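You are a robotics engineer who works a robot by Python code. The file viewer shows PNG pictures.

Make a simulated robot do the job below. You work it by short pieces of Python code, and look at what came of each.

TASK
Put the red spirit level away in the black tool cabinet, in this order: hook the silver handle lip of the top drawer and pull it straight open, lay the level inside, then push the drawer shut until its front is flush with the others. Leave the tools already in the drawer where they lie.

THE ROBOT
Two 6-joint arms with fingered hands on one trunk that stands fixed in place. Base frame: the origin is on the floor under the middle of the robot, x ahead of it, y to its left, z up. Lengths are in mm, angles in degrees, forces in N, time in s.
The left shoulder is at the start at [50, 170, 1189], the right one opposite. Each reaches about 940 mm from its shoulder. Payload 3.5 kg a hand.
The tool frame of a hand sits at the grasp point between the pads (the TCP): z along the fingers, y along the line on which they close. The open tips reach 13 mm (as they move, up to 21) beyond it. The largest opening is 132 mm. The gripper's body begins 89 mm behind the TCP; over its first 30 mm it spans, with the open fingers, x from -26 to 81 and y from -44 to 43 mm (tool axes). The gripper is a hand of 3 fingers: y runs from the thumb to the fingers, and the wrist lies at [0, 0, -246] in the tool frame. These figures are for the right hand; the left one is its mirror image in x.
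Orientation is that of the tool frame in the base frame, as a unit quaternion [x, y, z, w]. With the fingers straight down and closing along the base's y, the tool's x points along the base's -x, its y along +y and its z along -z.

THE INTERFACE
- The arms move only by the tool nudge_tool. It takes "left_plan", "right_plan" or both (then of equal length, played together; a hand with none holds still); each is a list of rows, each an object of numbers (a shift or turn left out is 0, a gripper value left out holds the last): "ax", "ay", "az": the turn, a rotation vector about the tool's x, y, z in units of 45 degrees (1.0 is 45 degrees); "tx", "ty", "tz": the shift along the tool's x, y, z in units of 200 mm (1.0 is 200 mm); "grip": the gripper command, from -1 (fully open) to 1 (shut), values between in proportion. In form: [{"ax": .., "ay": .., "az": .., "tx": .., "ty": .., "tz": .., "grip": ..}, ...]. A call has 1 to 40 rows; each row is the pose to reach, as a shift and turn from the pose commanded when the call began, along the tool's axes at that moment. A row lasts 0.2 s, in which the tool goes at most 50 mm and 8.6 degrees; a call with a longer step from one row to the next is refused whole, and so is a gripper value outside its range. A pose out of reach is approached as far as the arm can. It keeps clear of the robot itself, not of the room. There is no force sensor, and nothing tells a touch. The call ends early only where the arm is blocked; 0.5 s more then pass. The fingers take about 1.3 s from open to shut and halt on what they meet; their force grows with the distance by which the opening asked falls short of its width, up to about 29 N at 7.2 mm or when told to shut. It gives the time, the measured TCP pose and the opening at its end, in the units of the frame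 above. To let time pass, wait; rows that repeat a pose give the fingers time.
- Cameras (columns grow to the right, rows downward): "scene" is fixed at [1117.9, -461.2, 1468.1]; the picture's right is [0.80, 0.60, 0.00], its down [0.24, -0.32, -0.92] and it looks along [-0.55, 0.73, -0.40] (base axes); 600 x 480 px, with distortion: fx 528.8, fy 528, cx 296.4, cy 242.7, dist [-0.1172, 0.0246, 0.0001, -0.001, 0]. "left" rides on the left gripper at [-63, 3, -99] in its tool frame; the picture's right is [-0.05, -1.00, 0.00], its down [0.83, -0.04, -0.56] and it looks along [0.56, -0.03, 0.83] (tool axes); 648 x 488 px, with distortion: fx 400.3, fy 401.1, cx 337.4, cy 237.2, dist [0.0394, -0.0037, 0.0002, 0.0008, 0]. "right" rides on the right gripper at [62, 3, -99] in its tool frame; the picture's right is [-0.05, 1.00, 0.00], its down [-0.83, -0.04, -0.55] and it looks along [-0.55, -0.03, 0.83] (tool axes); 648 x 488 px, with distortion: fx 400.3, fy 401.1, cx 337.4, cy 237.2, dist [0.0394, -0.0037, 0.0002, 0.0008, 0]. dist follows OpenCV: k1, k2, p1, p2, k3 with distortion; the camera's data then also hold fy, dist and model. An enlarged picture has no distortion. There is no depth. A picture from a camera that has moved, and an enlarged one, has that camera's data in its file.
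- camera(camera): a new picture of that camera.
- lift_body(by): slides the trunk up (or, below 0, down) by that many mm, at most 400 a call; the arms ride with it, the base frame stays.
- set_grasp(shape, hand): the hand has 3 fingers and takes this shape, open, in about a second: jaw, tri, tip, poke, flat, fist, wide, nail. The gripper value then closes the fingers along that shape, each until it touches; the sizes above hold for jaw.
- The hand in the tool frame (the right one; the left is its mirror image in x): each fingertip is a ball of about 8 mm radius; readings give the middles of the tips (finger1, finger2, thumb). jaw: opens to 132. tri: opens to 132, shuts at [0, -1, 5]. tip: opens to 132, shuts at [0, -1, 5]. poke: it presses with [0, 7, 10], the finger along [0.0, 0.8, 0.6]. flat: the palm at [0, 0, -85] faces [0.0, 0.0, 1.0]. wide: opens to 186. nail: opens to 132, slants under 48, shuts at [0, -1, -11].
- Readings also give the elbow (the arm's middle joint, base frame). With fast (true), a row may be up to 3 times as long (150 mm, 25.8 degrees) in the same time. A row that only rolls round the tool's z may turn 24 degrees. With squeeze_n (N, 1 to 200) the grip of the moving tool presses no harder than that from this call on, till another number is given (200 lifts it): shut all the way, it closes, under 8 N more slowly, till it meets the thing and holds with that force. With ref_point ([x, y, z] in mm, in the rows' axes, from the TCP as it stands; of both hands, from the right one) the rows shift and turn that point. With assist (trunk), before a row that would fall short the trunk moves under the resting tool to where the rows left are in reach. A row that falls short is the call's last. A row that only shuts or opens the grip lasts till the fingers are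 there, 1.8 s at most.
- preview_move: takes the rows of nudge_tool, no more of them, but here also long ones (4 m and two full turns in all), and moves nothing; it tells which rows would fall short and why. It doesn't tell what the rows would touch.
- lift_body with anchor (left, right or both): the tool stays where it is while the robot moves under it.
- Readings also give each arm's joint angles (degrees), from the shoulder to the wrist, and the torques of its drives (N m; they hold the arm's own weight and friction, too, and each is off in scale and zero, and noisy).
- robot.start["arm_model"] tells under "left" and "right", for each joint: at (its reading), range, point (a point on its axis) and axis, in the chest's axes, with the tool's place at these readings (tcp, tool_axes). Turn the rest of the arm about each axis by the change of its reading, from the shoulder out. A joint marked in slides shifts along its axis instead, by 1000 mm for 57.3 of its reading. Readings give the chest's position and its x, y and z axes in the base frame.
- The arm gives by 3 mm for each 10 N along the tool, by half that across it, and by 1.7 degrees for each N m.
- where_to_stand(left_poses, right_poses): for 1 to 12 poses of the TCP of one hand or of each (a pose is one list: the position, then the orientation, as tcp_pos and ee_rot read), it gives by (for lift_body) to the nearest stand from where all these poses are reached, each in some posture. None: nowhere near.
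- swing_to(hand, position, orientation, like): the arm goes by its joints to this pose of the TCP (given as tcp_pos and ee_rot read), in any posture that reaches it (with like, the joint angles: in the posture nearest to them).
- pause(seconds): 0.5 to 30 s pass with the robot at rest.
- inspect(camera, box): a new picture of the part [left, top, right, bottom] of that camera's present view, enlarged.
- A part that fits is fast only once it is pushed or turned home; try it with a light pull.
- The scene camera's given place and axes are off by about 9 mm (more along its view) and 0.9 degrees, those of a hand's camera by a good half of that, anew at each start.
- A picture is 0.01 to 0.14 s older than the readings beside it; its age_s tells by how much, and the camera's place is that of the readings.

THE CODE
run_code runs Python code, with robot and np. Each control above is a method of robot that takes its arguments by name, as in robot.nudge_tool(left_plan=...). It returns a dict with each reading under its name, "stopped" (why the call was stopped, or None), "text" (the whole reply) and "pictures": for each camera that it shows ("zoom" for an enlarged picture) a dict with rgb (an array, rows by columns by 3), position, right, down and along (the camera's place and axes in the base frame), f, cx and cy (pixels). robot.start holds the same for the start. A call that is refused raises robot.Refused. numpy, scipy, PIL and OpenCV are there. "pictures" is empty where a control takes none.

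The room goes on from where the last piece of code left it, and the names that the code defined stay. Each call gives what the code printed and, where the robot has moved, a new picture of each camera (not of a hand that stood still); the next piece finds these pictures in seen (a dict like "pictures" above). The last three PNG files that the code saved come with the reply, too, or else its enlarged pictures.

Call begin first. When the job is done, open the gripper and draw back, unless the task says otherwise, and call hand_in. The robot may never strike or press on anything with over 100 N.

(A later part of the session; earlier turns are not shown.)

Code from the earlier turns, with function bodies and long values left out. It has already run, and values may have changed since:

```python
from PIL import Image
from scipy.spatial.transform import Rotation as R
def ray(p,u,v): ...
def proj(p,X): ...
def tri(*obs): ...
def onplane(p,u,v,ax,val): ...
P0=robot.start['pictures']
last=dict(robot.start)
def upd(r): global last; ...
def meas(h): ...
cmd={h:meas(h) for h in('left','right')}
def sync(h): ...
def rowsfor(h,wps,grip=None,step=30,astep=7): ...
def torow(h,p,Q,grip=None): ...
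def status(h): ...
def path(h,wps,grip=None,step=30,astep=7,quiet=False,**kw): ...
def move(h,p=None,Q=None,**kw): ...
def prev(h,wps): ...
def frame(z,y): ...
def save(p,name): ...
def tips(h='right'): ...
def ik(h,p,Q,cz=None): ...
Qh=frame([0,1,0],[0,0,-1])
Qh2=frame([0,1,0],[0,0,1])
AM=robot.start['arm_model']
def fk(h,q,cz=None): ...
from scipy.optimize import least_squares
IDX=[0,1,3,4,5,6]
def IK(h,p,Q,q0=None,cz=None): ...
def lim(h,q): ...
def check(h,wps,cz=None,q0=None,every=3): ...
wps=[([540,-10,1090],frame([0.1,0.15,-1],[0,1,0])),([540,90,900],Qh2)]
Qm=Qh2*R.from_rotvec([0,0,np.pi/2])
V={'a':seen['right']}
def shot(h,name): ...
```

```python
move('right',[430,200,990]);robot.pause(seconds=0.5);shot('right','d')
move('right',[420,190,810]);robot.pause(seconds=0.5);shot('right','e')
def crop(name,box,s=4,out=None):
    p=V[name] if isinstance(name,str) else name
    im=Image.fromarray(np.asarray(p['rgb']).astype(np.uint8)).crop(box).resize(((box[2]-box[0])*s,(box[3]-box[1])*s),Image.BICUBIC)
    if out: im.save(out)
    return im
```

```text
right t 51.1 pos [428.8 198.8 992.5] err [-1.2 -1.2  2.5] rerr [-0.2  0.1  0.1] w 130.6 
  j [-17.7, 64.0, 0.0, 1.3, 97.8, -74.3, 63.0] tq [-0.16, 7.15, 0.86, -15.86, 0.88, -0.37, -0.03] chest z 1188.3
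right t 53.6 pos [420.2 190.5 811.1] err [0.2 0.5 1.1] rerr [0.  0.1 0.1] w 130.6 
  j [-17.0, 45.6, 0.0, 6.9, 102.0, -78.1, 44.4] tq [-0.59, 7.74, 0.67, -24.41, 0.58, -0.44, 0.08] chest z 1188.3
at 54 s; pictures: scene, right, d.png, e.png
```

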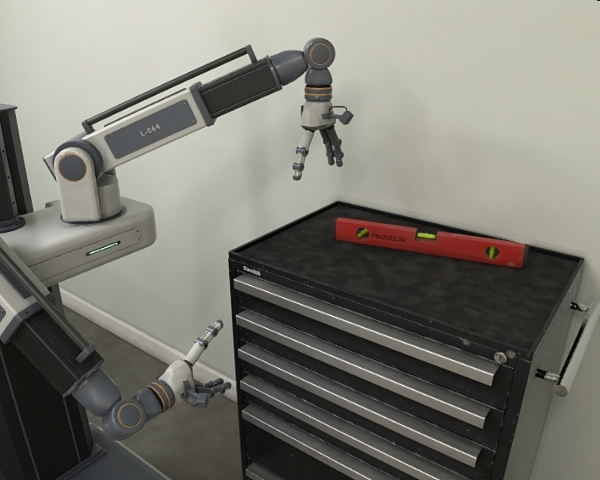

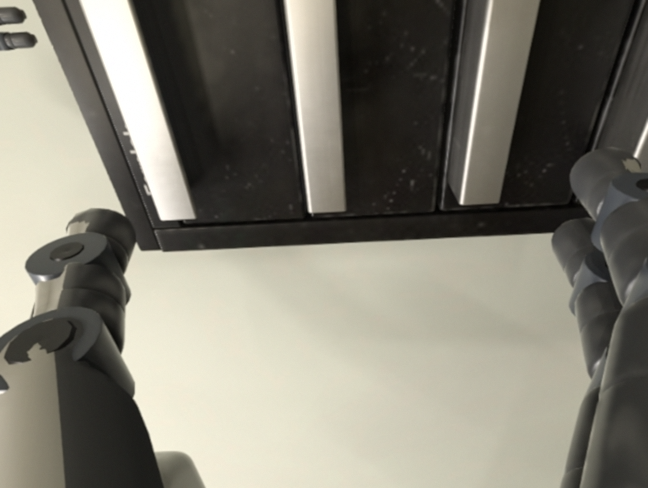

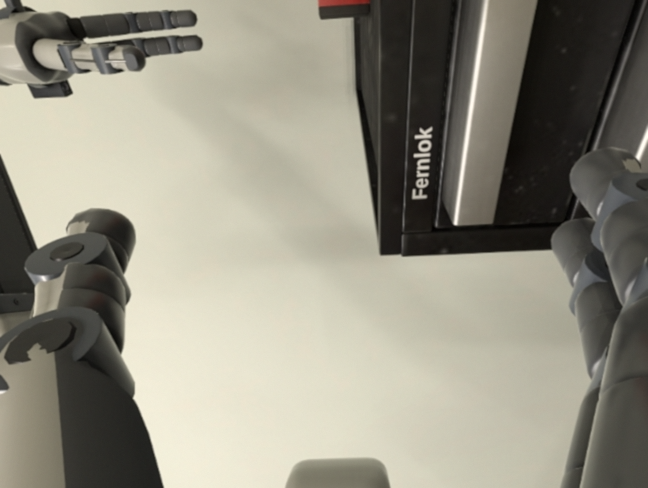

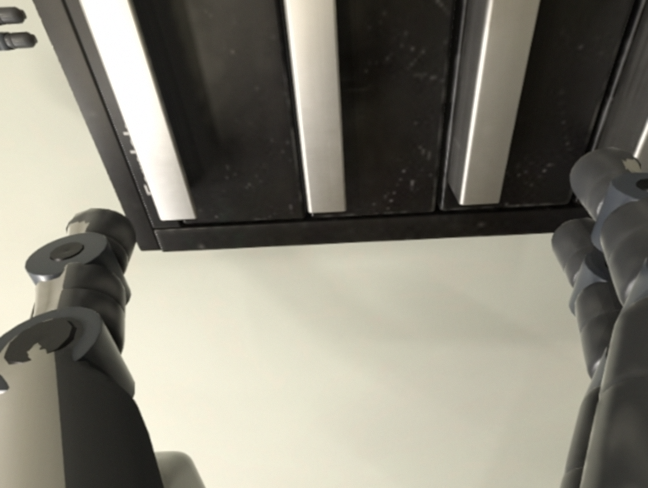

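```python
b,c,d,e,a=V['b'],V['c'],V['d'],V['e'],V['a']
print('lip bottom L',tri((b,346.5,242.5),(c,299,258.5),(d,493,224.5),(e,195,219)))
print('lip top L',tri((b,318,243.5),(c,263,260),(d,454,225.5),(e,160,220.5)))
print('lip2 bottom L',tri((b,464.5,236),(c,445,252),(e,346,211.5)))
print('lip2 top L',tri((b,436,237),(c,410,253),(e,311,212.5)))
print('cab corner',tri((b,281,264),(c,227,282),(d,380,254),(e,141,250.5)))
print('F logo',tri((b,302,221),(c,248,231),(d,421,198)))
print('lip bottom R',tri((a,357,397),(P0['right'],587,405),(P0['scene'],490.7,381.3)))
print('lip top R',tri((a,375,397),(P0['right'],597,411),(P0['scene'],492,371.5)))
print('lock',tri((a,385,377),(P0['right'],623,421),(P0['scene'],498.6,355.6)))
print('lock',tri((a,385,377),(P0['right'],623,421)))
print('lip top R',tri((a,375,397),(P0['right'],597,411)))
im=Image.new('RGB',(1600,800))
im.paste(crop('d',(370,160,530,280),5),(0,0));im.paste(crop('c',(370,180,530,300),5),(800,0));im.save('cr.png')
```

```text
lip bottom L (array([357.6, 305.4, 900.9]), [0.7, 0.7, 0.6, 0.5])
lip top L (array([357. , 306.8, 924. ]), [0.5, 1.3, 0.8, 0.8])
lip2 bottom L (array([358.5, 304.7, 807.1]), [0.7, 1.3, 0.6])
lip2 top L (array([357.7, 306.4, 828.9]), [0.5, 1.2, 0.8])
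cab corner (array([310.8, 342.3, 965.3]), [1.1, 1.4, 1.2, 0.4])
F logo (array([361.3, 335.5, 939. ]), [0.7, 0.7, 0.8])
lip bottom R (array([952.4, 314.2, 902.8]), [6.3, 1.3, 6.9])
lip top R (array([948.2, 314.9, 921.9]), [8.9, 5.6, 7.7])
lock (array([947.3, 342.2, 937.6]), [9.7, 5.3, 7.3])
lock (array([925.1, 329.2, 944.9]), [0.1, 0.1])
lip top R (array([928.5, 304.9, 929.7]), [2.0, 2.0])
at 54 s; pictures: cr.png
```

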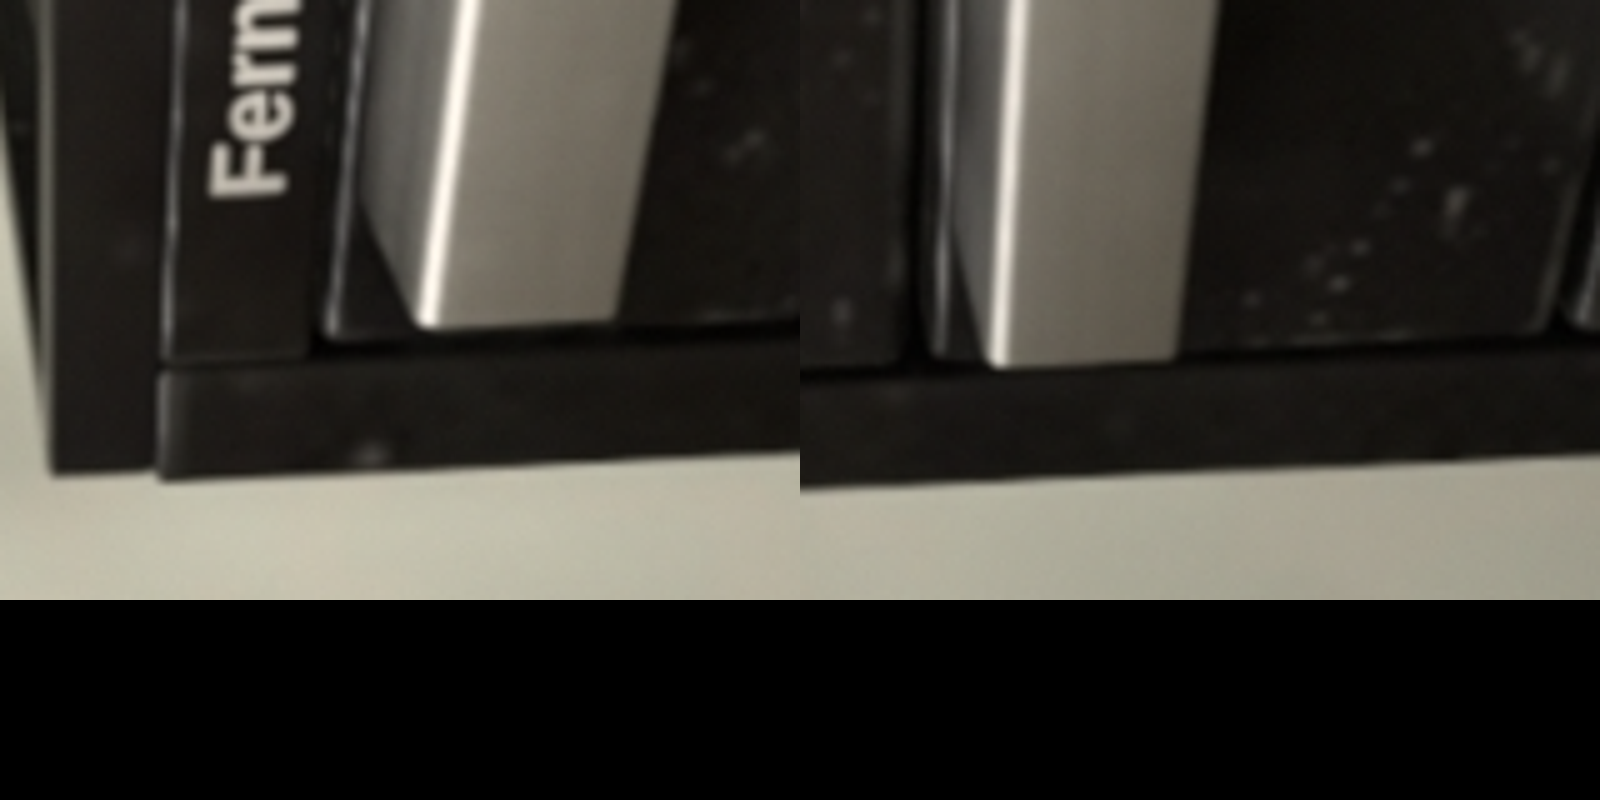

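```python
move('right',[520,100,880],quiet=True)
QL=frame([0.5,0.25,-0.83],[-0.24,0.97,0])
check('left',[([580,600,1200],QL),([700,620,1230],QL)])
move('left',[580,600,1200],QL);robot.pause(seconds=0.5);shot('left','l1')
move('left',[710,600,1230],QL);robot.pause(seconds=0.5);shot('left','l2')
move('left',[690,480,1200],QL);robot.pause(seconds=0.5);shot('left','l3')
```

```text
0 [ 470.6  523.2 1162.6] [  41.2  112.6    0.     8.3    2.5 -106.4   52.7] []
3 [ 552.6  580.8 1190.7] [ 42.3 112.2   0.    9.4   7.9 -86.1  61.6] []
6 [ 640.  610. 1215.] [ 39.1 110.9   0.   12.8   7.1 -77.7  67.5] []
8 [ 700.  620. 1230.] [ 36.5 110.5   0.   16.    5.7 -77.   69.9] []
left t 58.0 pos [ 576.1  597.3 1204.5] err [-3.9 -2.7  4.5] rerr [0.1 0.1 0. ] w 132.2 
  j [42.1, 112.2, 0.0, 9.6, 8.6, -79.5, 64.8] tq [0.47, 12.56, 0.38, 8.92, 0.11, 0.55, -0.01] chest z 1188.3
left t 60.0 pos [ 706.9  598.5 1231.5] err [-3.1 -1.5  1.5] rerr [-0.2 -0.2 -0.1] w 132.2 
  j [34.6, 111.1, 0.0, 15.7, 4.7, -77.4, 72.0] tq [0.56, 14.54, 0.35, 9.03, 0.19, 0.75, -0.09] chest z 1188.3
left t 61.9 pos [ 689.   479.4 1203.4] err [-1.  -0.6  3.4] rerr [ 0.  -0.3  0.1] w 132.2 
  j [25.7, 111.0, 0.0, 10.9, -0.5, -76.8, 80.5] tq [0.74, 12.93, 0.55, 9.03, 0.03, 0.57, -0.01] chest z 1188.3
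at 62 s; pictures: scene, right, left, l1.png, l2.png, l3.png
```

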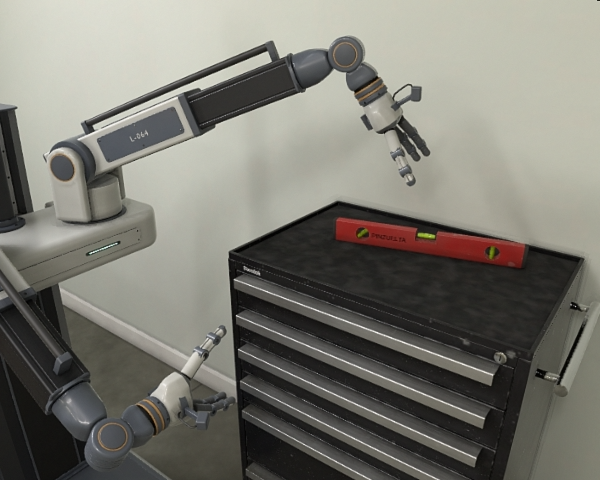

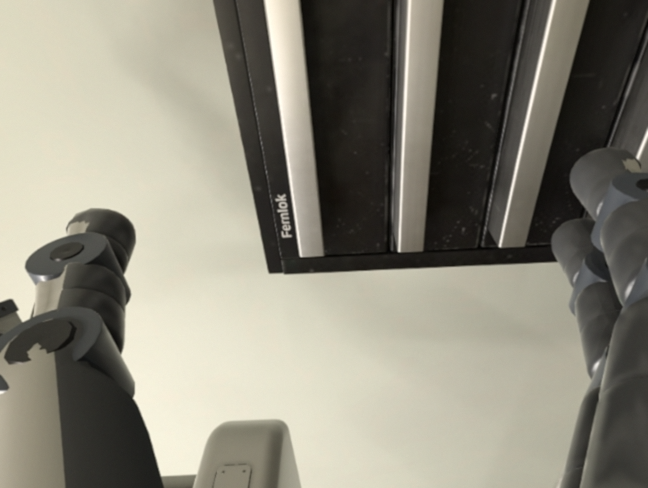

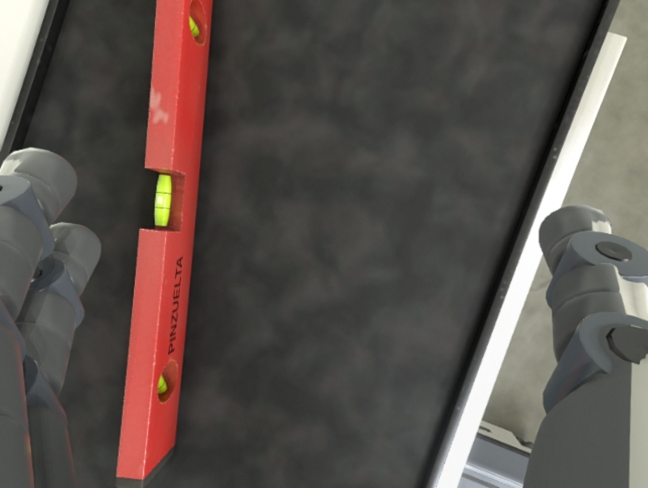

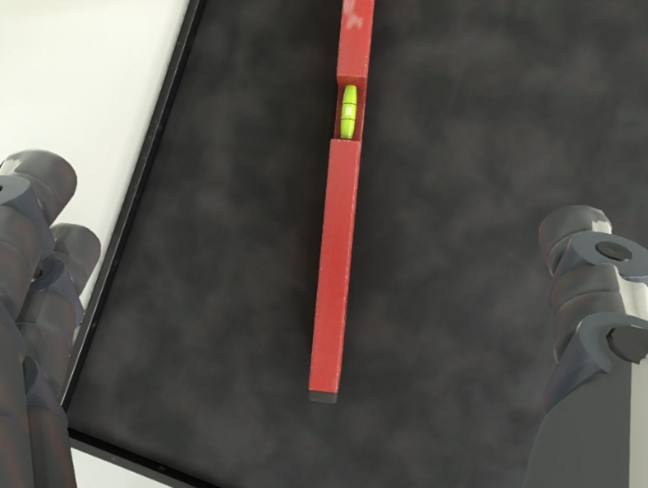

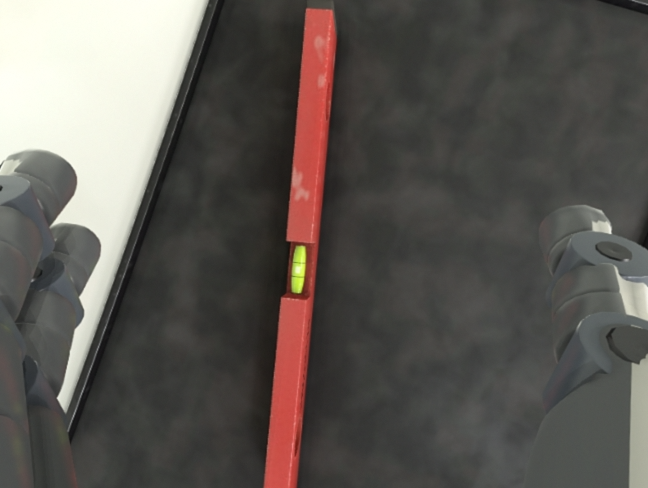

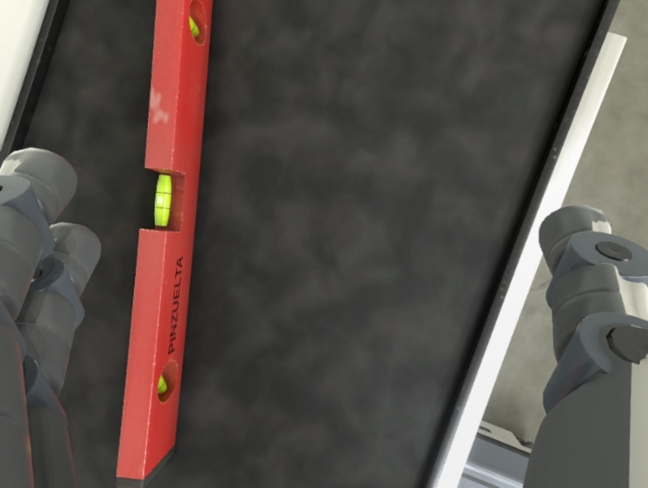

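```python
l1,l2,l3=V['l1'],V['l2'],V['l3']
print('notch near back',tri((l1,331,139.5),(l2,281,297),(l3,139.5,228.5)))
print('notch near front',tri((l1,360,141),(l2,307,298.5),(l3,167,231)))
print('notch far back',tri((l1,337,75),(l2,287,241),(l3,145,167)))
print('notch far front',tri((l1,366,78),(l2,312,243),(l3,171,170)))
print('end near back',tri((l1,309,390),(l3,117,477)))
print('end near front',tri((l1,337,392),(l3,143,479)))
print('vial',tri((l1,349,112),(l2,299,269.5),(l3,163,200)))
zt=tri((l1,360,141),(l2,307,298.5),(l3,167,231))[0][2]
print('far end',onplane(l2,306,9,2,zt),onplane(l2,333,10,2,zt))
pe=tri((l1,337,392),(l3,143,479))[0]
print('bottom',onplane(l3,174,447,1,pe[1]))
print('handle right end',onplane(l3,627,37,2,924), onplane(l3,457,487,2,924))
```

```text
notch near back (array([ 635.9,  639.1, 1016.8]), [0.9, 1.7, 0.8])
notch near front (array([ 642.2,  618. , 1016.5]), [0.9, 1.9, 1.2])
notch far back (array([ 682.2,  650.9, 1018.1]), [1.3, 1.8, 0.6])
notch far front (array([ 687.4,  630.1, 1018.2]), [0.9, 2.0, 1.2])
end near back (array([ 450. ,  588.9, 1015.5]), [0.9, 0.9])
end near front (array([ 457.3,  568.6, 1017.1]), [0.7, 0.7])
vial (array([ 662.1,  634.3, 1007.5]), [1.3, 1.7, 0.5])
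far end [ 869.3  701.4 1016.5] [ 875.6  679.6 1016.5]
bottom [453.  568.6 964.6]
handle right end [945.6 311.9 924. ] [497.3 308.5 924. ]
at 62 s; pictures: none, as the robot has not moved
```

```python
QP=frame([0.75,0.1,-0.65],[0,1,0])
print(IK('left',np.array([680,330,1220]),QP,cz=1000))
move('left',[680,330,1220],QP)
r=upd(robot.lift_body(by=-185,anchor='both'));print(r['text'])
sync('left');sync('right')
```

```text
[ 17.1 129.2   0.   10.3   7.3 -80.4  77.6]
left t 64.1 pos [ 679.4  329.1 1220.9] err [-0.6 -0.9  0.9] rerr [ 0.2 -0.   0.2] w 132.2 
  j [16.8, 112.7, 0.0, 4.7, 7.6, -63.8, 75.6] tq [0.53, 10.4, 0.54, 9.58, 0.19, 0.84, -0.04] chest z 1188.3
clock: 67.6
left_tcp_pos: [679.5, 329.3, 1221.3]
left_ee_rot: [-0.021, 0.908, 0.046, 0.415]
left_width: 132.2
left_shape: jaw
left_fingertips: [[-11.8, 74.2, 4.9], [11.3, 73.6, 5.3], [0.1, -75.5, 4.1]]
left_joint angles: [16.9, 129.4, 0.0, 10.3, 7.0, -80.5, 77.8]
left_joint torques: [0.27, 10.36, 0.5, 15.05, 0.06, 0.91, -0.09]
left_elbow: [419.5, 281.7, 1322.7]
right_tcp_pos: [521.8, 100.2, 880.5]
right_ee_rot: [0.707, 0.0, -0.002, -0.707]
right_width: 130.6
right_shape: nail
right_fingertips: [[11.9, 74.2, 5.0], [-11.5, 73.6, 5.4], [-0.6, -74.9, 3.3]]
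right_joint angles: [-2.8, 75.6, 0.0, 3.8, 90.6, -87.5, 75.6]
right_joint torques: [-0.73, 8.7, 0.62, -8.15, 0.92, -0.17, -0.03]
right_elbow: [425.5, -153.8, 907.2]
trunk travel left (down, up): [-489.0, 221.0]
chest position: [1.3, 0.1, 1002.5]
chest axes: [[1.0, 0.0, -0.0008], [0.0, 1.0, -0.0003], [0.0008, 0.0003, 1.0]]
at 68 s; pictures: scene, left
```

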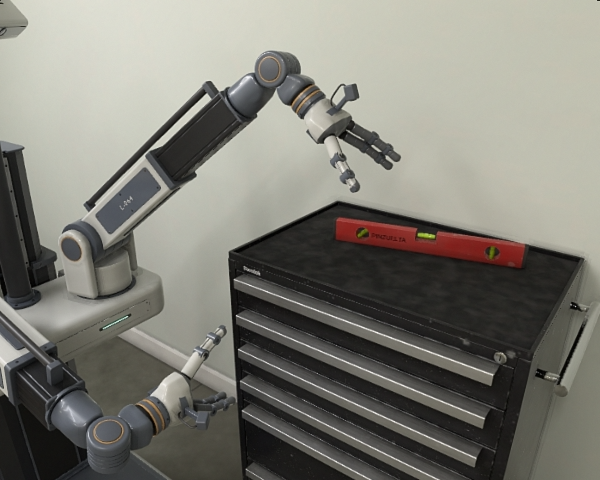

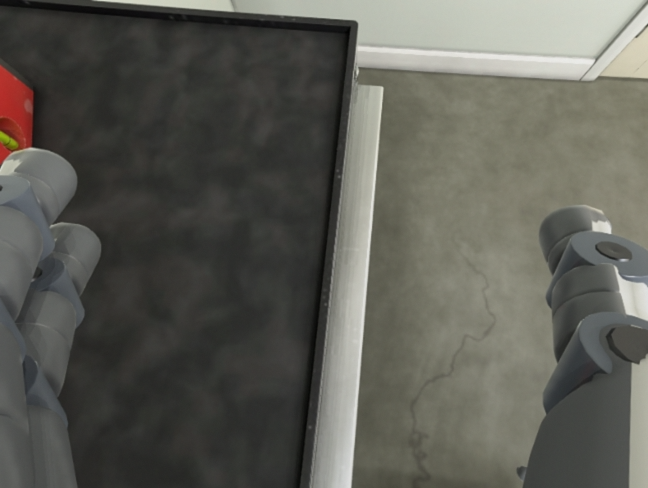

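```python
l4=V['l4']=seen['left']
print([onplane(l4,u,v,2,924) for u,v in((383,87),(369,250),(352,486))])
print([onplane(l4,u,v,2,965) for u,v in((357,22),(328,300),(310,486))])
th=np.radians(20)
QH=frame([0,np.cos(th),np.sin(th)],[0,0,-1])
TIP=np.array([0,31.6,-11.2])
def tcp_for(tip,Q=QH): return np.array(tip,float)-Q.apply(TIP)
def wtips(h):
    p,Q=meas(h);return p+Q.apply(np.array(last[h+'_fingertips']))
for t in ([648,322,910],[648,322,888],[648,0,910]):print(IK('right',tcp_for(t),QH))
move('right',None,None,grip=0.3)
r=upd(robot.nudge_tool(right_plan=[{'grip':0.3}]*2));tips()
move('right',tcp_for([648,255,887]),QH)
upd(robot.pause(seconds=0.6));status('right');print(wtips('right'))
shot('right','h1')
```

```text
[array([945.7, 312.6, 924. ]), array([748.1, 311. , 924. ]), array([531.3, 307.2, 924. ])]
[array([995.1, 349.1, 965. ]), array([687.2, 345.2, 965. ]), array([538.8, 342.3, 965. ])]
[-23.6  77.5   0.   14.2 115.7 -72.9  69.4]
[-23.6  75.7   0.   14.5 116.2 -73.7  67.7]
[   5.8   76.5    0.    11.3  108.3 -100.    79.2]
right t 69.8 pos [521.8 100.2 879.9] err [ 0.   0.  -0.6] rerr [0. 0. 0.] w 47.3 
  j [-2.8, 75.5, 0.0, 3.8, 90.6, -87.5, 75.5] tq [-0.8, 8.77, 0.91, -8.3, 0.87, -0.14, -0.01] chest z 1002.5
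70.3 nail [[12.4, 30.7, -11.8], [-11.5, 31.2, -11.3], [-0.3, -32.7, -10.8]] 48.1
right t 72.2 pos [646.7 252.2 921.2] err [-1.3 -2.5  0.7] rerr [-0.  -0.3  0.2] w 48.1 
  j [-17.7, 75.4, 0.0, 13.0, 114.1, -79.3, 69.5] tq [-0.6, 11.62, 0.76, -8.18, 0.85, -0.14, -0.02] chest z 1002.5
right t 72.8 pos [646.5 252.1 920.7] err [-1.5 -2.6  0.2] rerr [-0.2 -0.3  0.2] w 48.1 
  j [-17.7, 75.3, 0.0, 13.0, 114.1, -79.2, 69.5] tq [-0.61, 12.18, 0.34, -9.08, 0.79, -0.2, -0.01] chest z 1002.5
[[659.1 251.4 887.9]
 [635.2 252.  887.5]
 [646.1 230.9 947.8]]
at 73 s; pictures: scene, right, h1.png
```

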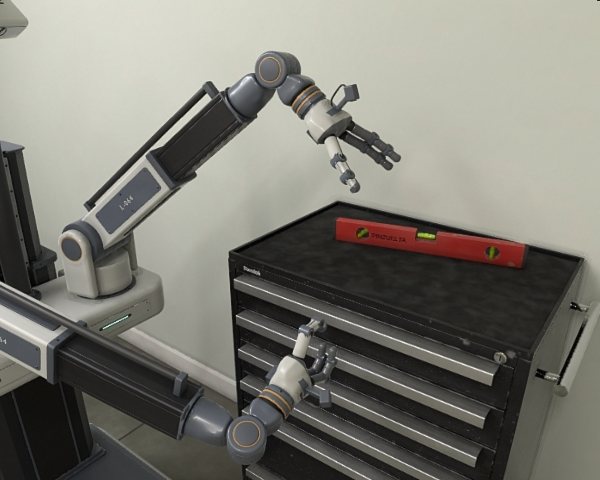

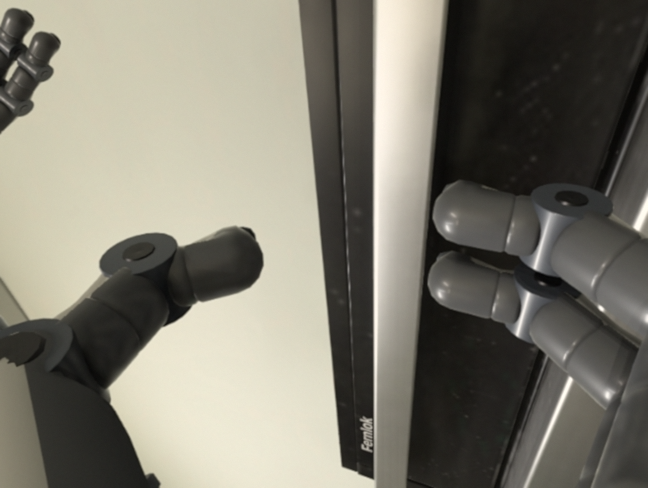

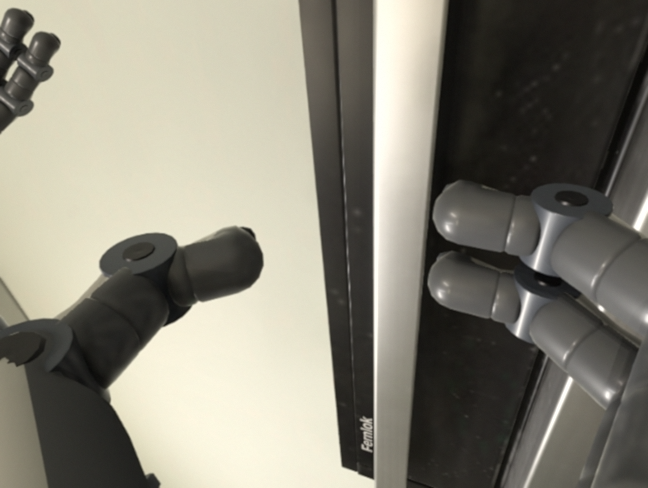

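```python
from PIL import ImageDraw
def overlay(p,pts=(),lines=(),s=2,out='ov.png',rad=8):
    im=Image.fromarray(np.asarray(p['rgb']).astype(np.uint8));im=im.resize((im.width*s,im.height*s),Image.BICUBIC);D=ImageDraw.Draw(im)
    for X in pts:
        u,v=(proj(p,X)[0]+.5)*s;r=p['f']*rad/((np.array(X)-p['position'])@p['along'])*s
        D.ellipse([u-r,v-r,u+r,v+r],outline=(0,255,0))
    for A,B in lines:
        X=np.linspace(A,B,40);X=X[(X-p['position'])@p['along']>30]
        U=(proj(p,X)+.5)*s;D.line([tuple(x) for x in U],fill=(255,0,255))
    im.save(out)
L=[([357,305.5,z],[940,305.5,z]) for z in (901,924,829)]+[([357,336,924],[940,336,924])]
overlay(V['h1'],wtips('right'),L,out='ov1.png')
shot('left','l5');overlay(V['l5'],wtips('right'),L,out='ov2.png')
```

```text
at 73 s; pictures: ov1.png, l5.png, ov2.png
```

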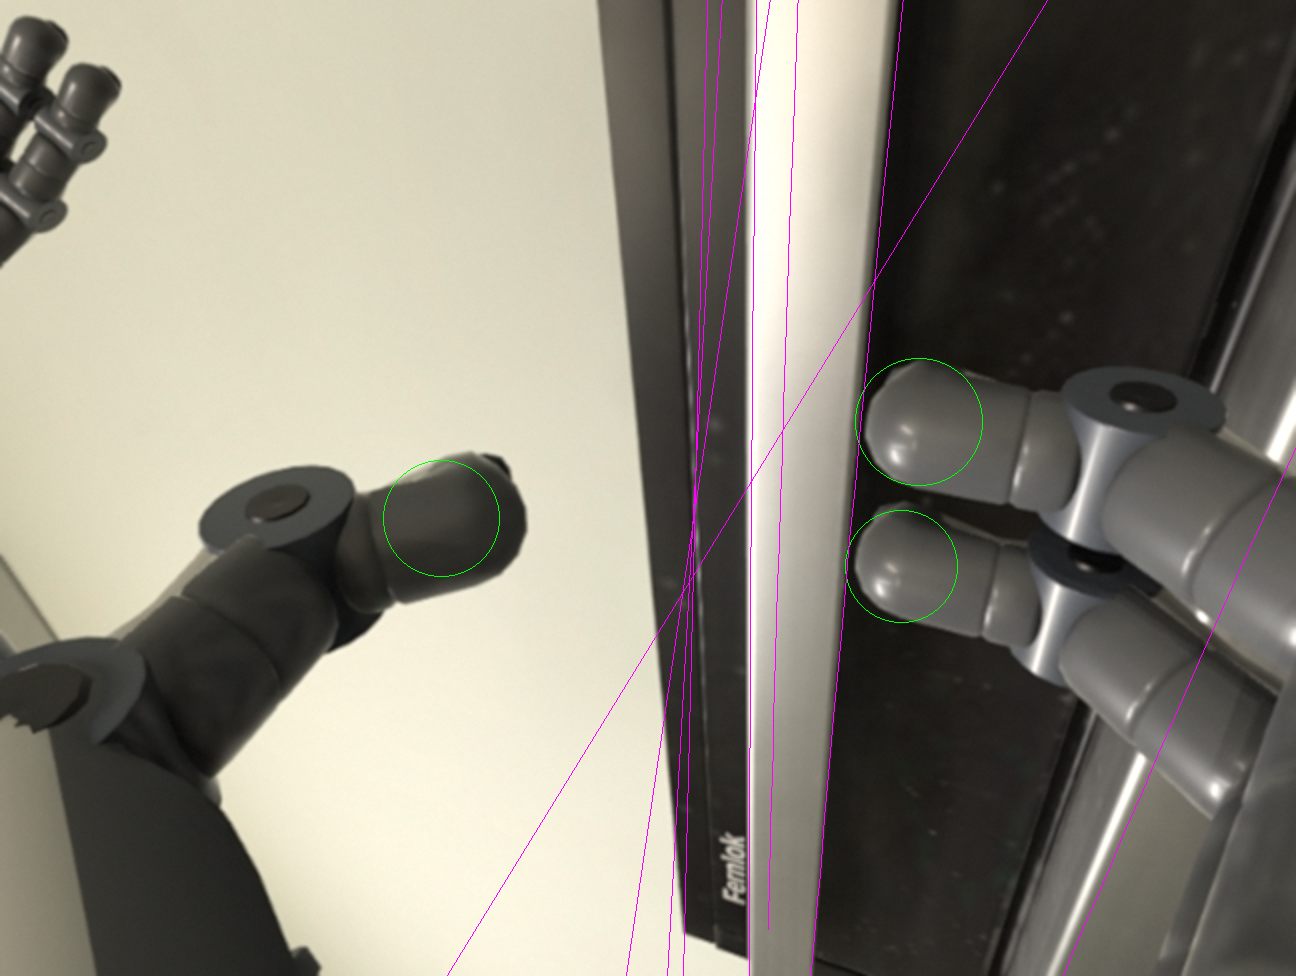

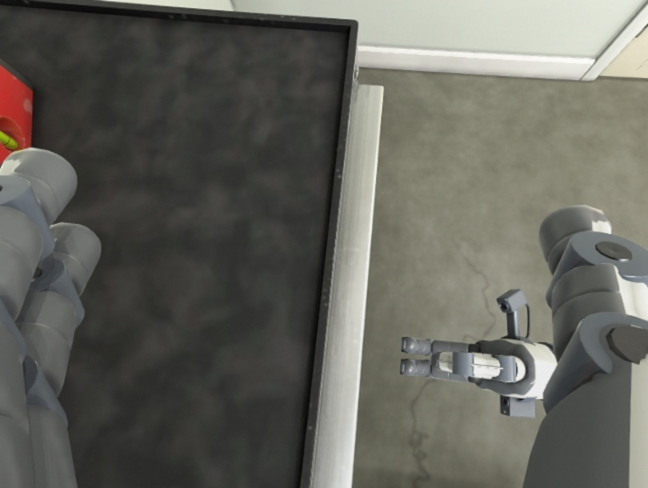

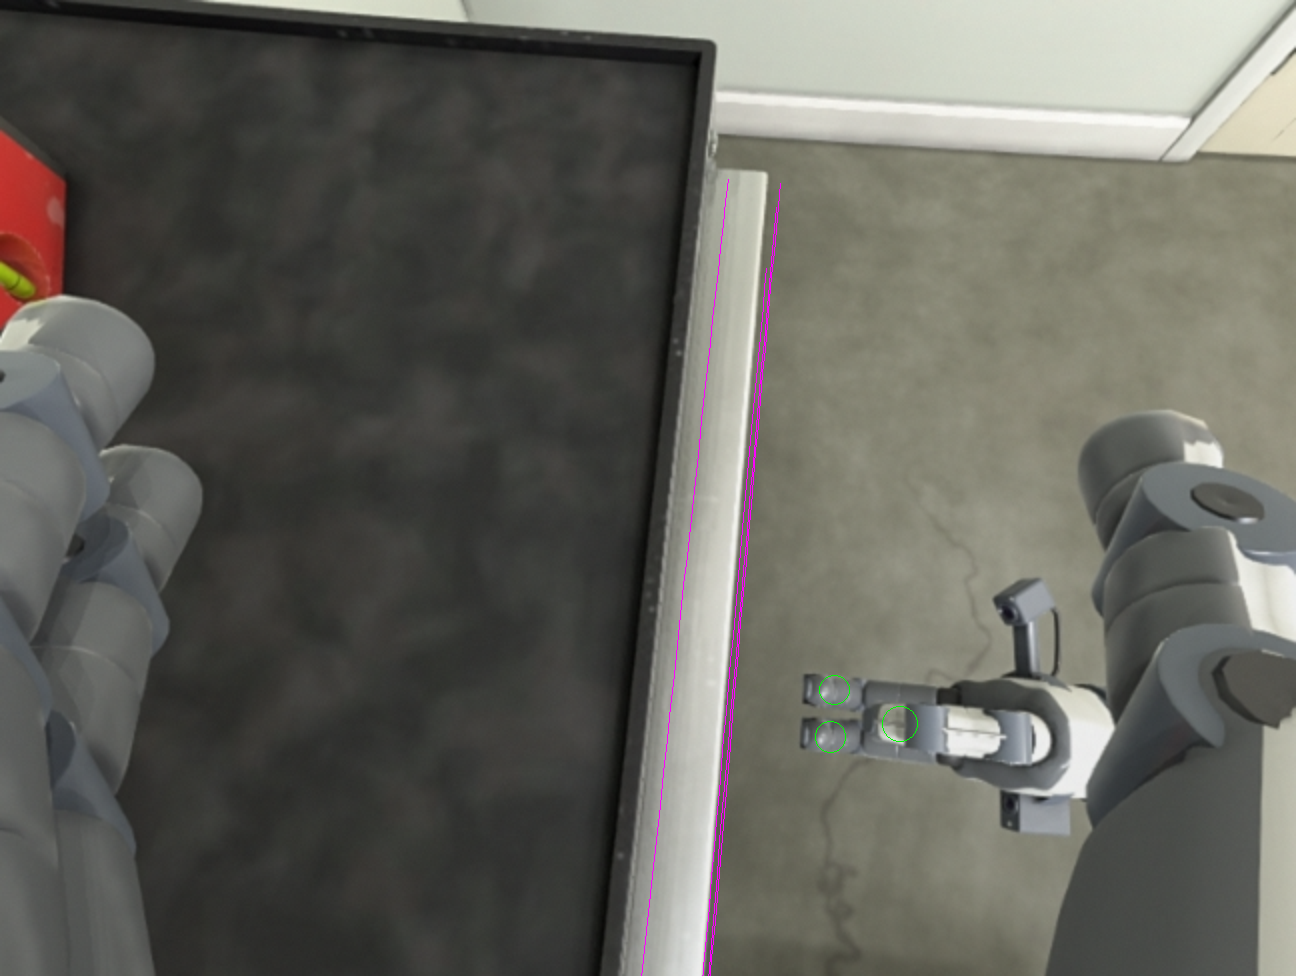

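```python
move('right',tcp_for([649,300,887]),QH,step=15)
print(wtips('right'))
move('right',tcp_for([649,320,889]),QH,step=6)
upd(robot.pause(seconds=0.5));status('right');print(wtips('right'));tips()
z=robot.inspect(camera='scene',box=[280,280,400,400])
```

```text
right t 74.0 pos [646.4 299.9 920.9] err [-2.6  0.2  0.4] rerr [-0.2 -0.2  0.1] w 48.1 
  j [-21.7, 75.6, 0.0, 14.0, 115.4, -75.6, 68.1] tq [-0.53, 12.63, 0.82, -9.07, 0.76, -0.22, 0.0] chest z 1002.5
[[658.9 299.2 888.1]
 [635.  299.8 887.7]
 [646.1 278.7 948. ]]
right t 75.2 pos [646.5 320.4 921.3] err [-2.5  0.7 -1.2] rerr [-0.2 -0.2  0.1] w 48.1 
  j [-23.4, 75.9, 0.0, 14.4, 115.9, -74.0, 67.7] tq [-0.57, 12.41, 0.77, -8.61, 0.8, -0.18, -0.05] chest z 1002.5
right t 75.7 pos [646.5 320.2 921.1] err [-2.5  0.5 -1.4] rerr [-0.2 -0.3  0.1] w 48.1 
  j [-23.4, 75.9, 0.0, 14.4, 115.9, -74.0, 67.7] tq [-0.68, 12.81, 0.48, -8.75, 0.73, -0.26, -0.01] chest z 1002.5
[[659.1 319.5 888.3]
 [635.2 320.1 887.8]
 [646.1 299.  948.2]]
75.7 nail [[12.4, 30.7, -11.8], [-11.5, 31.2, -11.3], [-0.3, -32.7, -10.8]] 48.1
at 76 s; pictures: scene, right, 095_zoom.png
```

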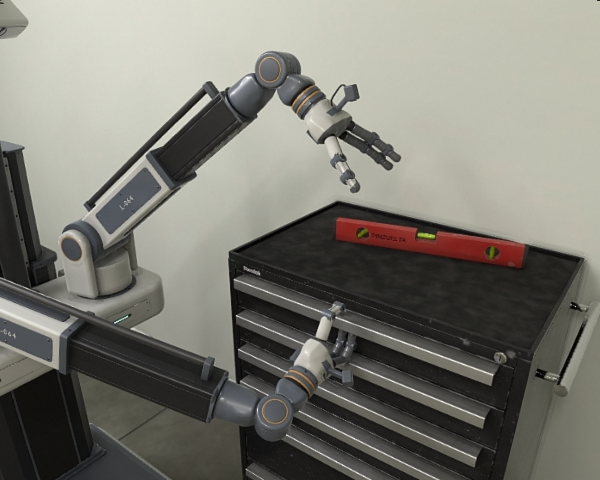

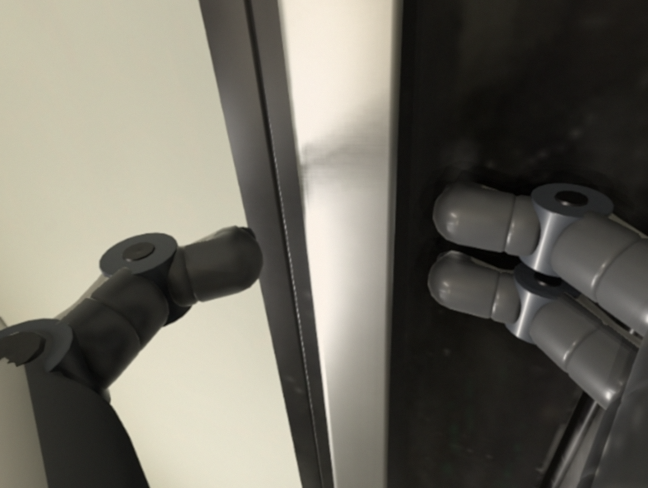

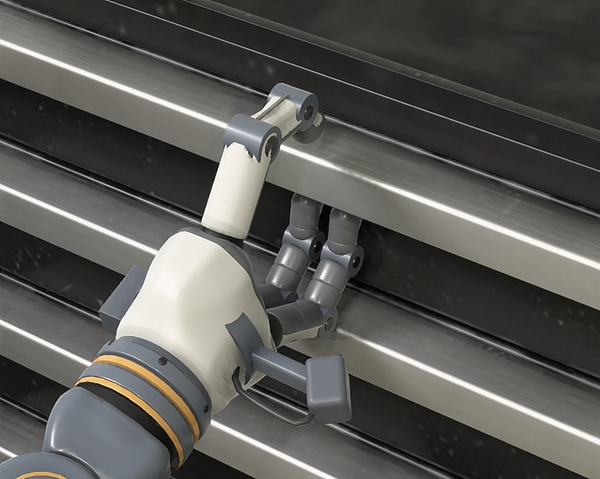

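```python
move('right',tcp_for([649,320,909]),QH,step=5)
upd(robot.pause(seconds=0.5));status('right');print(wtips('right'));tips()
z=robot.inspect(camera='scene',box=[280,280,400,400])
```

```text
right t 76.8 pos [648.  319.9 942.4] err [-1.   0.2 -0.1] rerr [-0.2 -0.3  0.1] w 48.1 
  j [-23.3, 77.7, 0.0, 14.1, 115.4, -73.2, 69.4] tq [-0.95, 12.77, 0.64, -7.22, 0.75, -0.17, 0.06] chest z 1002.5
right t 77.3 pos [647.9 319.9 942.3] err [-1.1  0.2 -0.2] rerr [-0.2 -0.3  0.1] w 48.1 
  j [-23.4, 77.6, 0.0, 14.1, 115.4, -73.3, 69.3] tq [-0.37, 12.41, 0.69, -7.02, 0.81, -0.24, -0.02] chest z 1002.5
[[660.5 319.2 909.5]
 [636.6 319.8 909. ]
 [647.5 298.7 969.4]]
77.3 nail [[12.4, 30.7, -11.8], [-11.5, 31.2, -11.3], [-0.3, -32.7, -10.8]] 48.1
at 77 s; pictures: scene, right, 099_zoom.png
```

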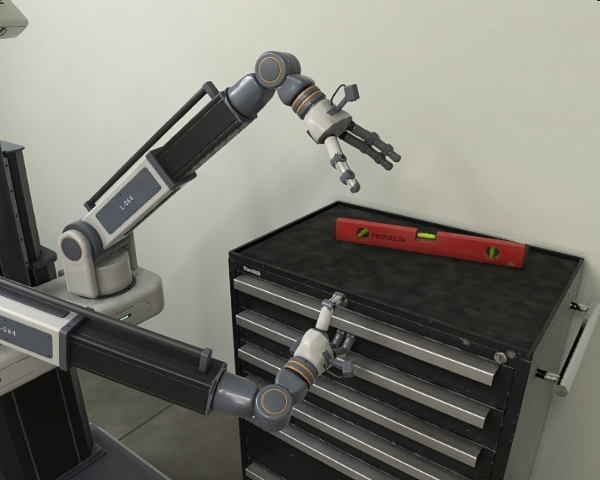

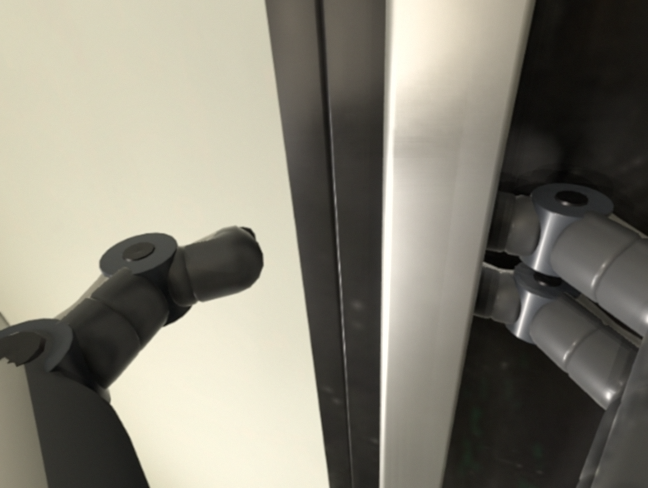

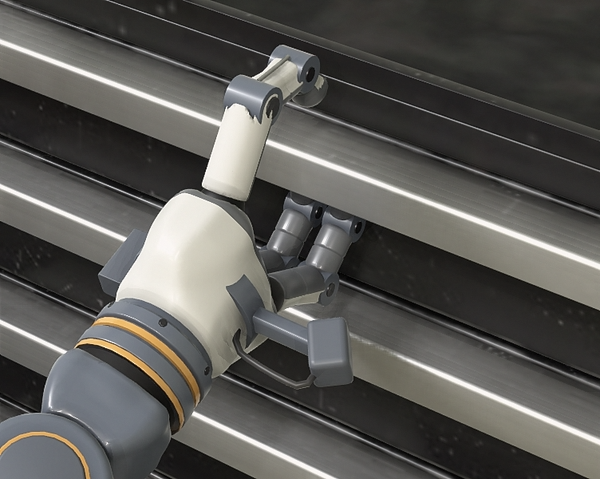

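```python
for y in (312,304,295):
    move('right',tcp_for([649,y,910]),QH,step=4)
    tips();print(wtips('right')[:2].mean(0))
z=robot.inspect(camera='scene',box=[400,300,540,420])
```

```text
right t 78.4 pos [648.2 314.4 943.9] err [-0.8  2.7  0.4] rerr [ 0.  -0.4  0.2] w 49.3 
  j [-22.8, 77.6, 0.0, 14.0, 115.5, -74.0, 69.4] tq [2.89, 12.01, 0.76, -10.08, 0.91, -0.4, -0.03] chest z 1002.7
78.4 nail [[12.1, 32.2, -10.1], [-12.1, 32.2, -10.4], [0.2, -32.4, -12.3]] 49.3
[648.5 315.8 910.1]
right t 79.4 pos [645.4 311.1 943.5] err [-3.6  7.4 -0. ] rerr [ 0.6 -0.4  0.3] w 49.7 
  j [-22.5, 77.4, 0.0, 13.9, 115.9, -74.6, 69.2] tq [8.91, 11.37, 0.93, -17.16, 1.12, -0.82, 0.03] chest z 1002.5
79.4 nail [[11.6, 33.6, -10.1], [-11.4, 32.9, -10.1], [0.2, -32.4, -12.3]] 49.7
[645.7 313.4 908.8]
right t 80.5 pos [648.  297.1 942.6] err [-1.   2.4 -0.9] rerr [ 0.4 -0.4  0.2] w 47.4 
  j [-21.6, 77.3, 0.0, 13.7, 115.4, -75.3, 69.6] tq [4.75, 13.15, 0.54, -11.83, 1.08, -0.41, 0.01] chest z 1004.0
80.5 nail [[11.7, 29.1, -12.9], [-12.2, 29.0, -12.7], [0.2, -32.4, -12.3]] 47.4
[648.  295.2 910.9]
at 81 s; pictures: scene, right, 104_zoom.png
```

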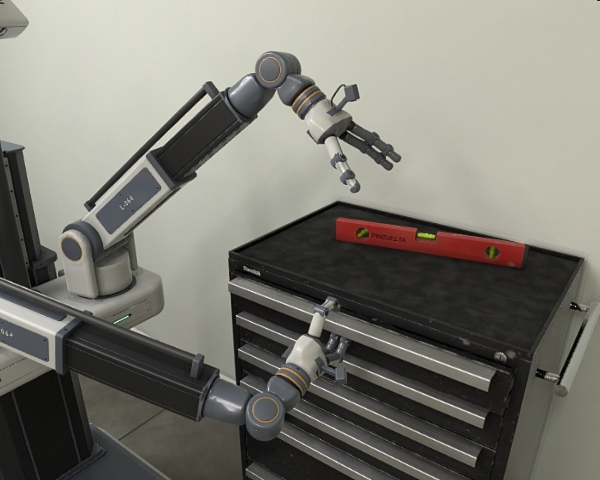

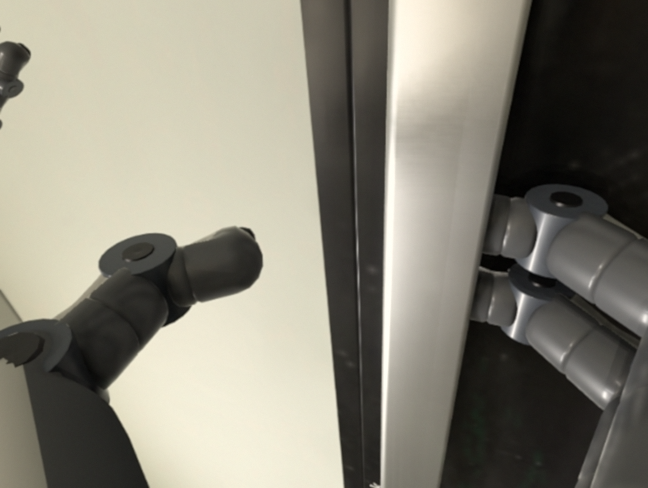

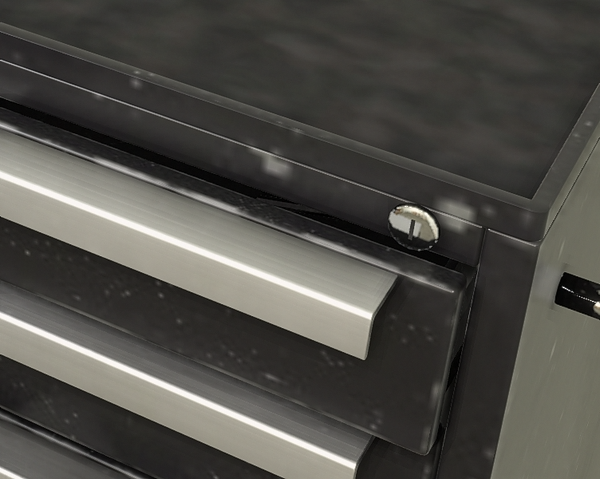

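```python
for y in (240,180,120):
    move('right',tcp_for([649,y,910]),QH,step=10)
    tips();print(wtips('right')[:2].mean(0))
    if abs(meas('right')[0][1]-cmd['right'][0][1])>6: break
shot('left','l6')
```

```text
right t 82.3 pos [647.3 240.5 942.8] err [-1.7  0.8 -0.7] rerr [ 0.  -0.3  0.2] w 47.4 
  j [-16.6, 77.0, 0.0, 12.6, 113.6, -79.6, 71.5] tq [2.4, 12.7, 0.7, -9.69, 0.97, -0.39, 0.03] chest z 1004.0
82.3 nail [[12.3, 30.9, -10.5], [-11.7, 31.2, -11.1], [0.2, -33.1, -11.7]] 47.4
[647.8 241.  909.9]
right t 84.0 pos [648.7 181.8 942.5] err [-0.3  2.1 -1. ] rerr [ 0.2 -0.1  0.2] w 47.5 
  j [-11.3, 76.8, 0.0, 11.9, 112.2, -84.5, 73.6] tq [4.45, 12.94, 0.67, -6.21, 1.31, 0.14, -0.05] chest z 1004.0
84.0 nail [[12.3, 30.9, -10.5], [-11.7, 31.2, -11.1], [0.0, -31.9, -11.5]] 47.5
[649.1 182.4 909.6]
right t 85.9 pos [649.2 119.7 943.4] err [ 0.2 -0.  -0.1] rerr [ 0.2 -0.2  0.1] w 47.9 
  j [-5.6, 76.6, 0.0, 11.3, 110.8, -89.7, 75.3] tq [2.83, 12.16, 0.35, -8.68, 1.14, -0.32, 0.0] chest z 1004.0
85.9 nail [[12.3, 30.9, -10.5], [-11.7, 31.2, -11.1], [0.0, -31.9, -11.5]] 47.9
[649.6 120.3 910.5]
at 86 s; pictures: scene, right, l6.png
```

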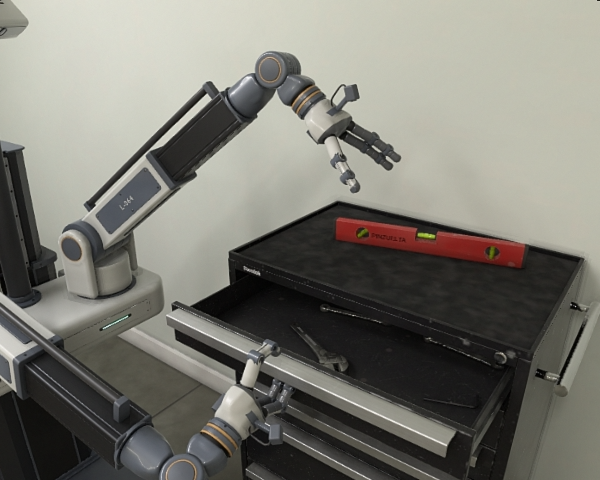

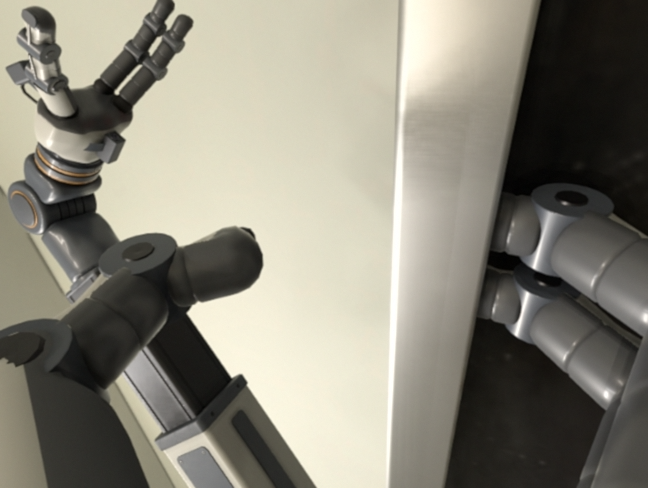

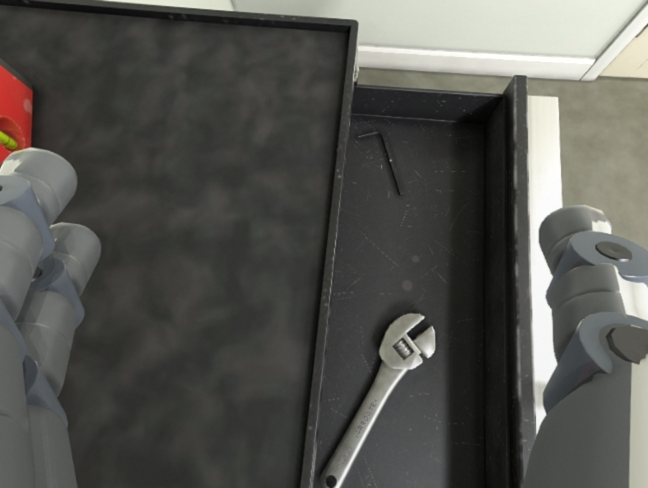

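```python
for y in (90,60,40,20,5):
    move('right',tcp_for([649,y,910]),QH,step=8)
    if abs(meas('right')[0][1]-cmd['right'][0][1])>4.5 or last['right_joint torques'][0]>8: break
print(wtips('right')[:2].mean(0))
shot('left','l7')
z=robot.inspect(camera='scene',box=[110,250,530,480])
```

```text
right t 87.3 pos [648.7  92.6 943.3] err [-0.3  2.9 -0.2] rerr [ 0.1 -0.2  0.3] w 47.3 
  j [-2.9, 76.6, 0.0, 11.2, 110.2, -92.3, 76.1] tq [3.94, 12.18, 0.57, -9.72, 1.12, -0.36, 0.03] chest z 1004.0
right t 88.6 pos [648.   62.  942.8] err [-1.   2.3 -0.7] rerr [ 0.1 -0.3  0.2] w 47.2 
  j [0.0, 76.4, 0.0, 11.2, 109.6, -94.8, 76.9] tq [2.21, 11.31, 0.68, -8.57, 0.74, -0.29, 0.05] chest z 1004.0
right t 89.7 pos [646.9  43.  941.1] err [-2.1  3.3 -2.4] rerr [ 0.2 -0.3  0.1] w 48.2 
  j [1.8, 76.4, 0.0, 11.2, 109.2, -96.6, 77.5] tq [3.32, 10.58, 0.69, -8.73, 0.59, -0.22, 0.08] chest z 1004.0
right t 90.7 pos [647.9  22.5 942.1] err [-1.1  2.8 -1.4] rerr [ 0.2 -0.3  0.1] w 47.8 
  j [3.8, 76.4, 0.0, 11.2, 108.9, -98.3, 78.2] tq [2.54, 11.05, 0.87, -8.68, 0.8, -0.17, 0.05] chest z 1004.0
right t 91.6 pos [646.    6.4 942.4] err [-3.   1.7 -1.1] rerr [ 0.1 -0.4  0.3] w 47.4 
  j [5.3, 76.5, 0.0, 11.3, 108.6, -99.7, 78.7] tq [3.92, 11.82, 0.78, -8.91, 1.06, -0.35, 0.04] chest z 1004.0
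[646.2   6.9 910. ]
at 92 s; pictures: scene, right, l7.png
```

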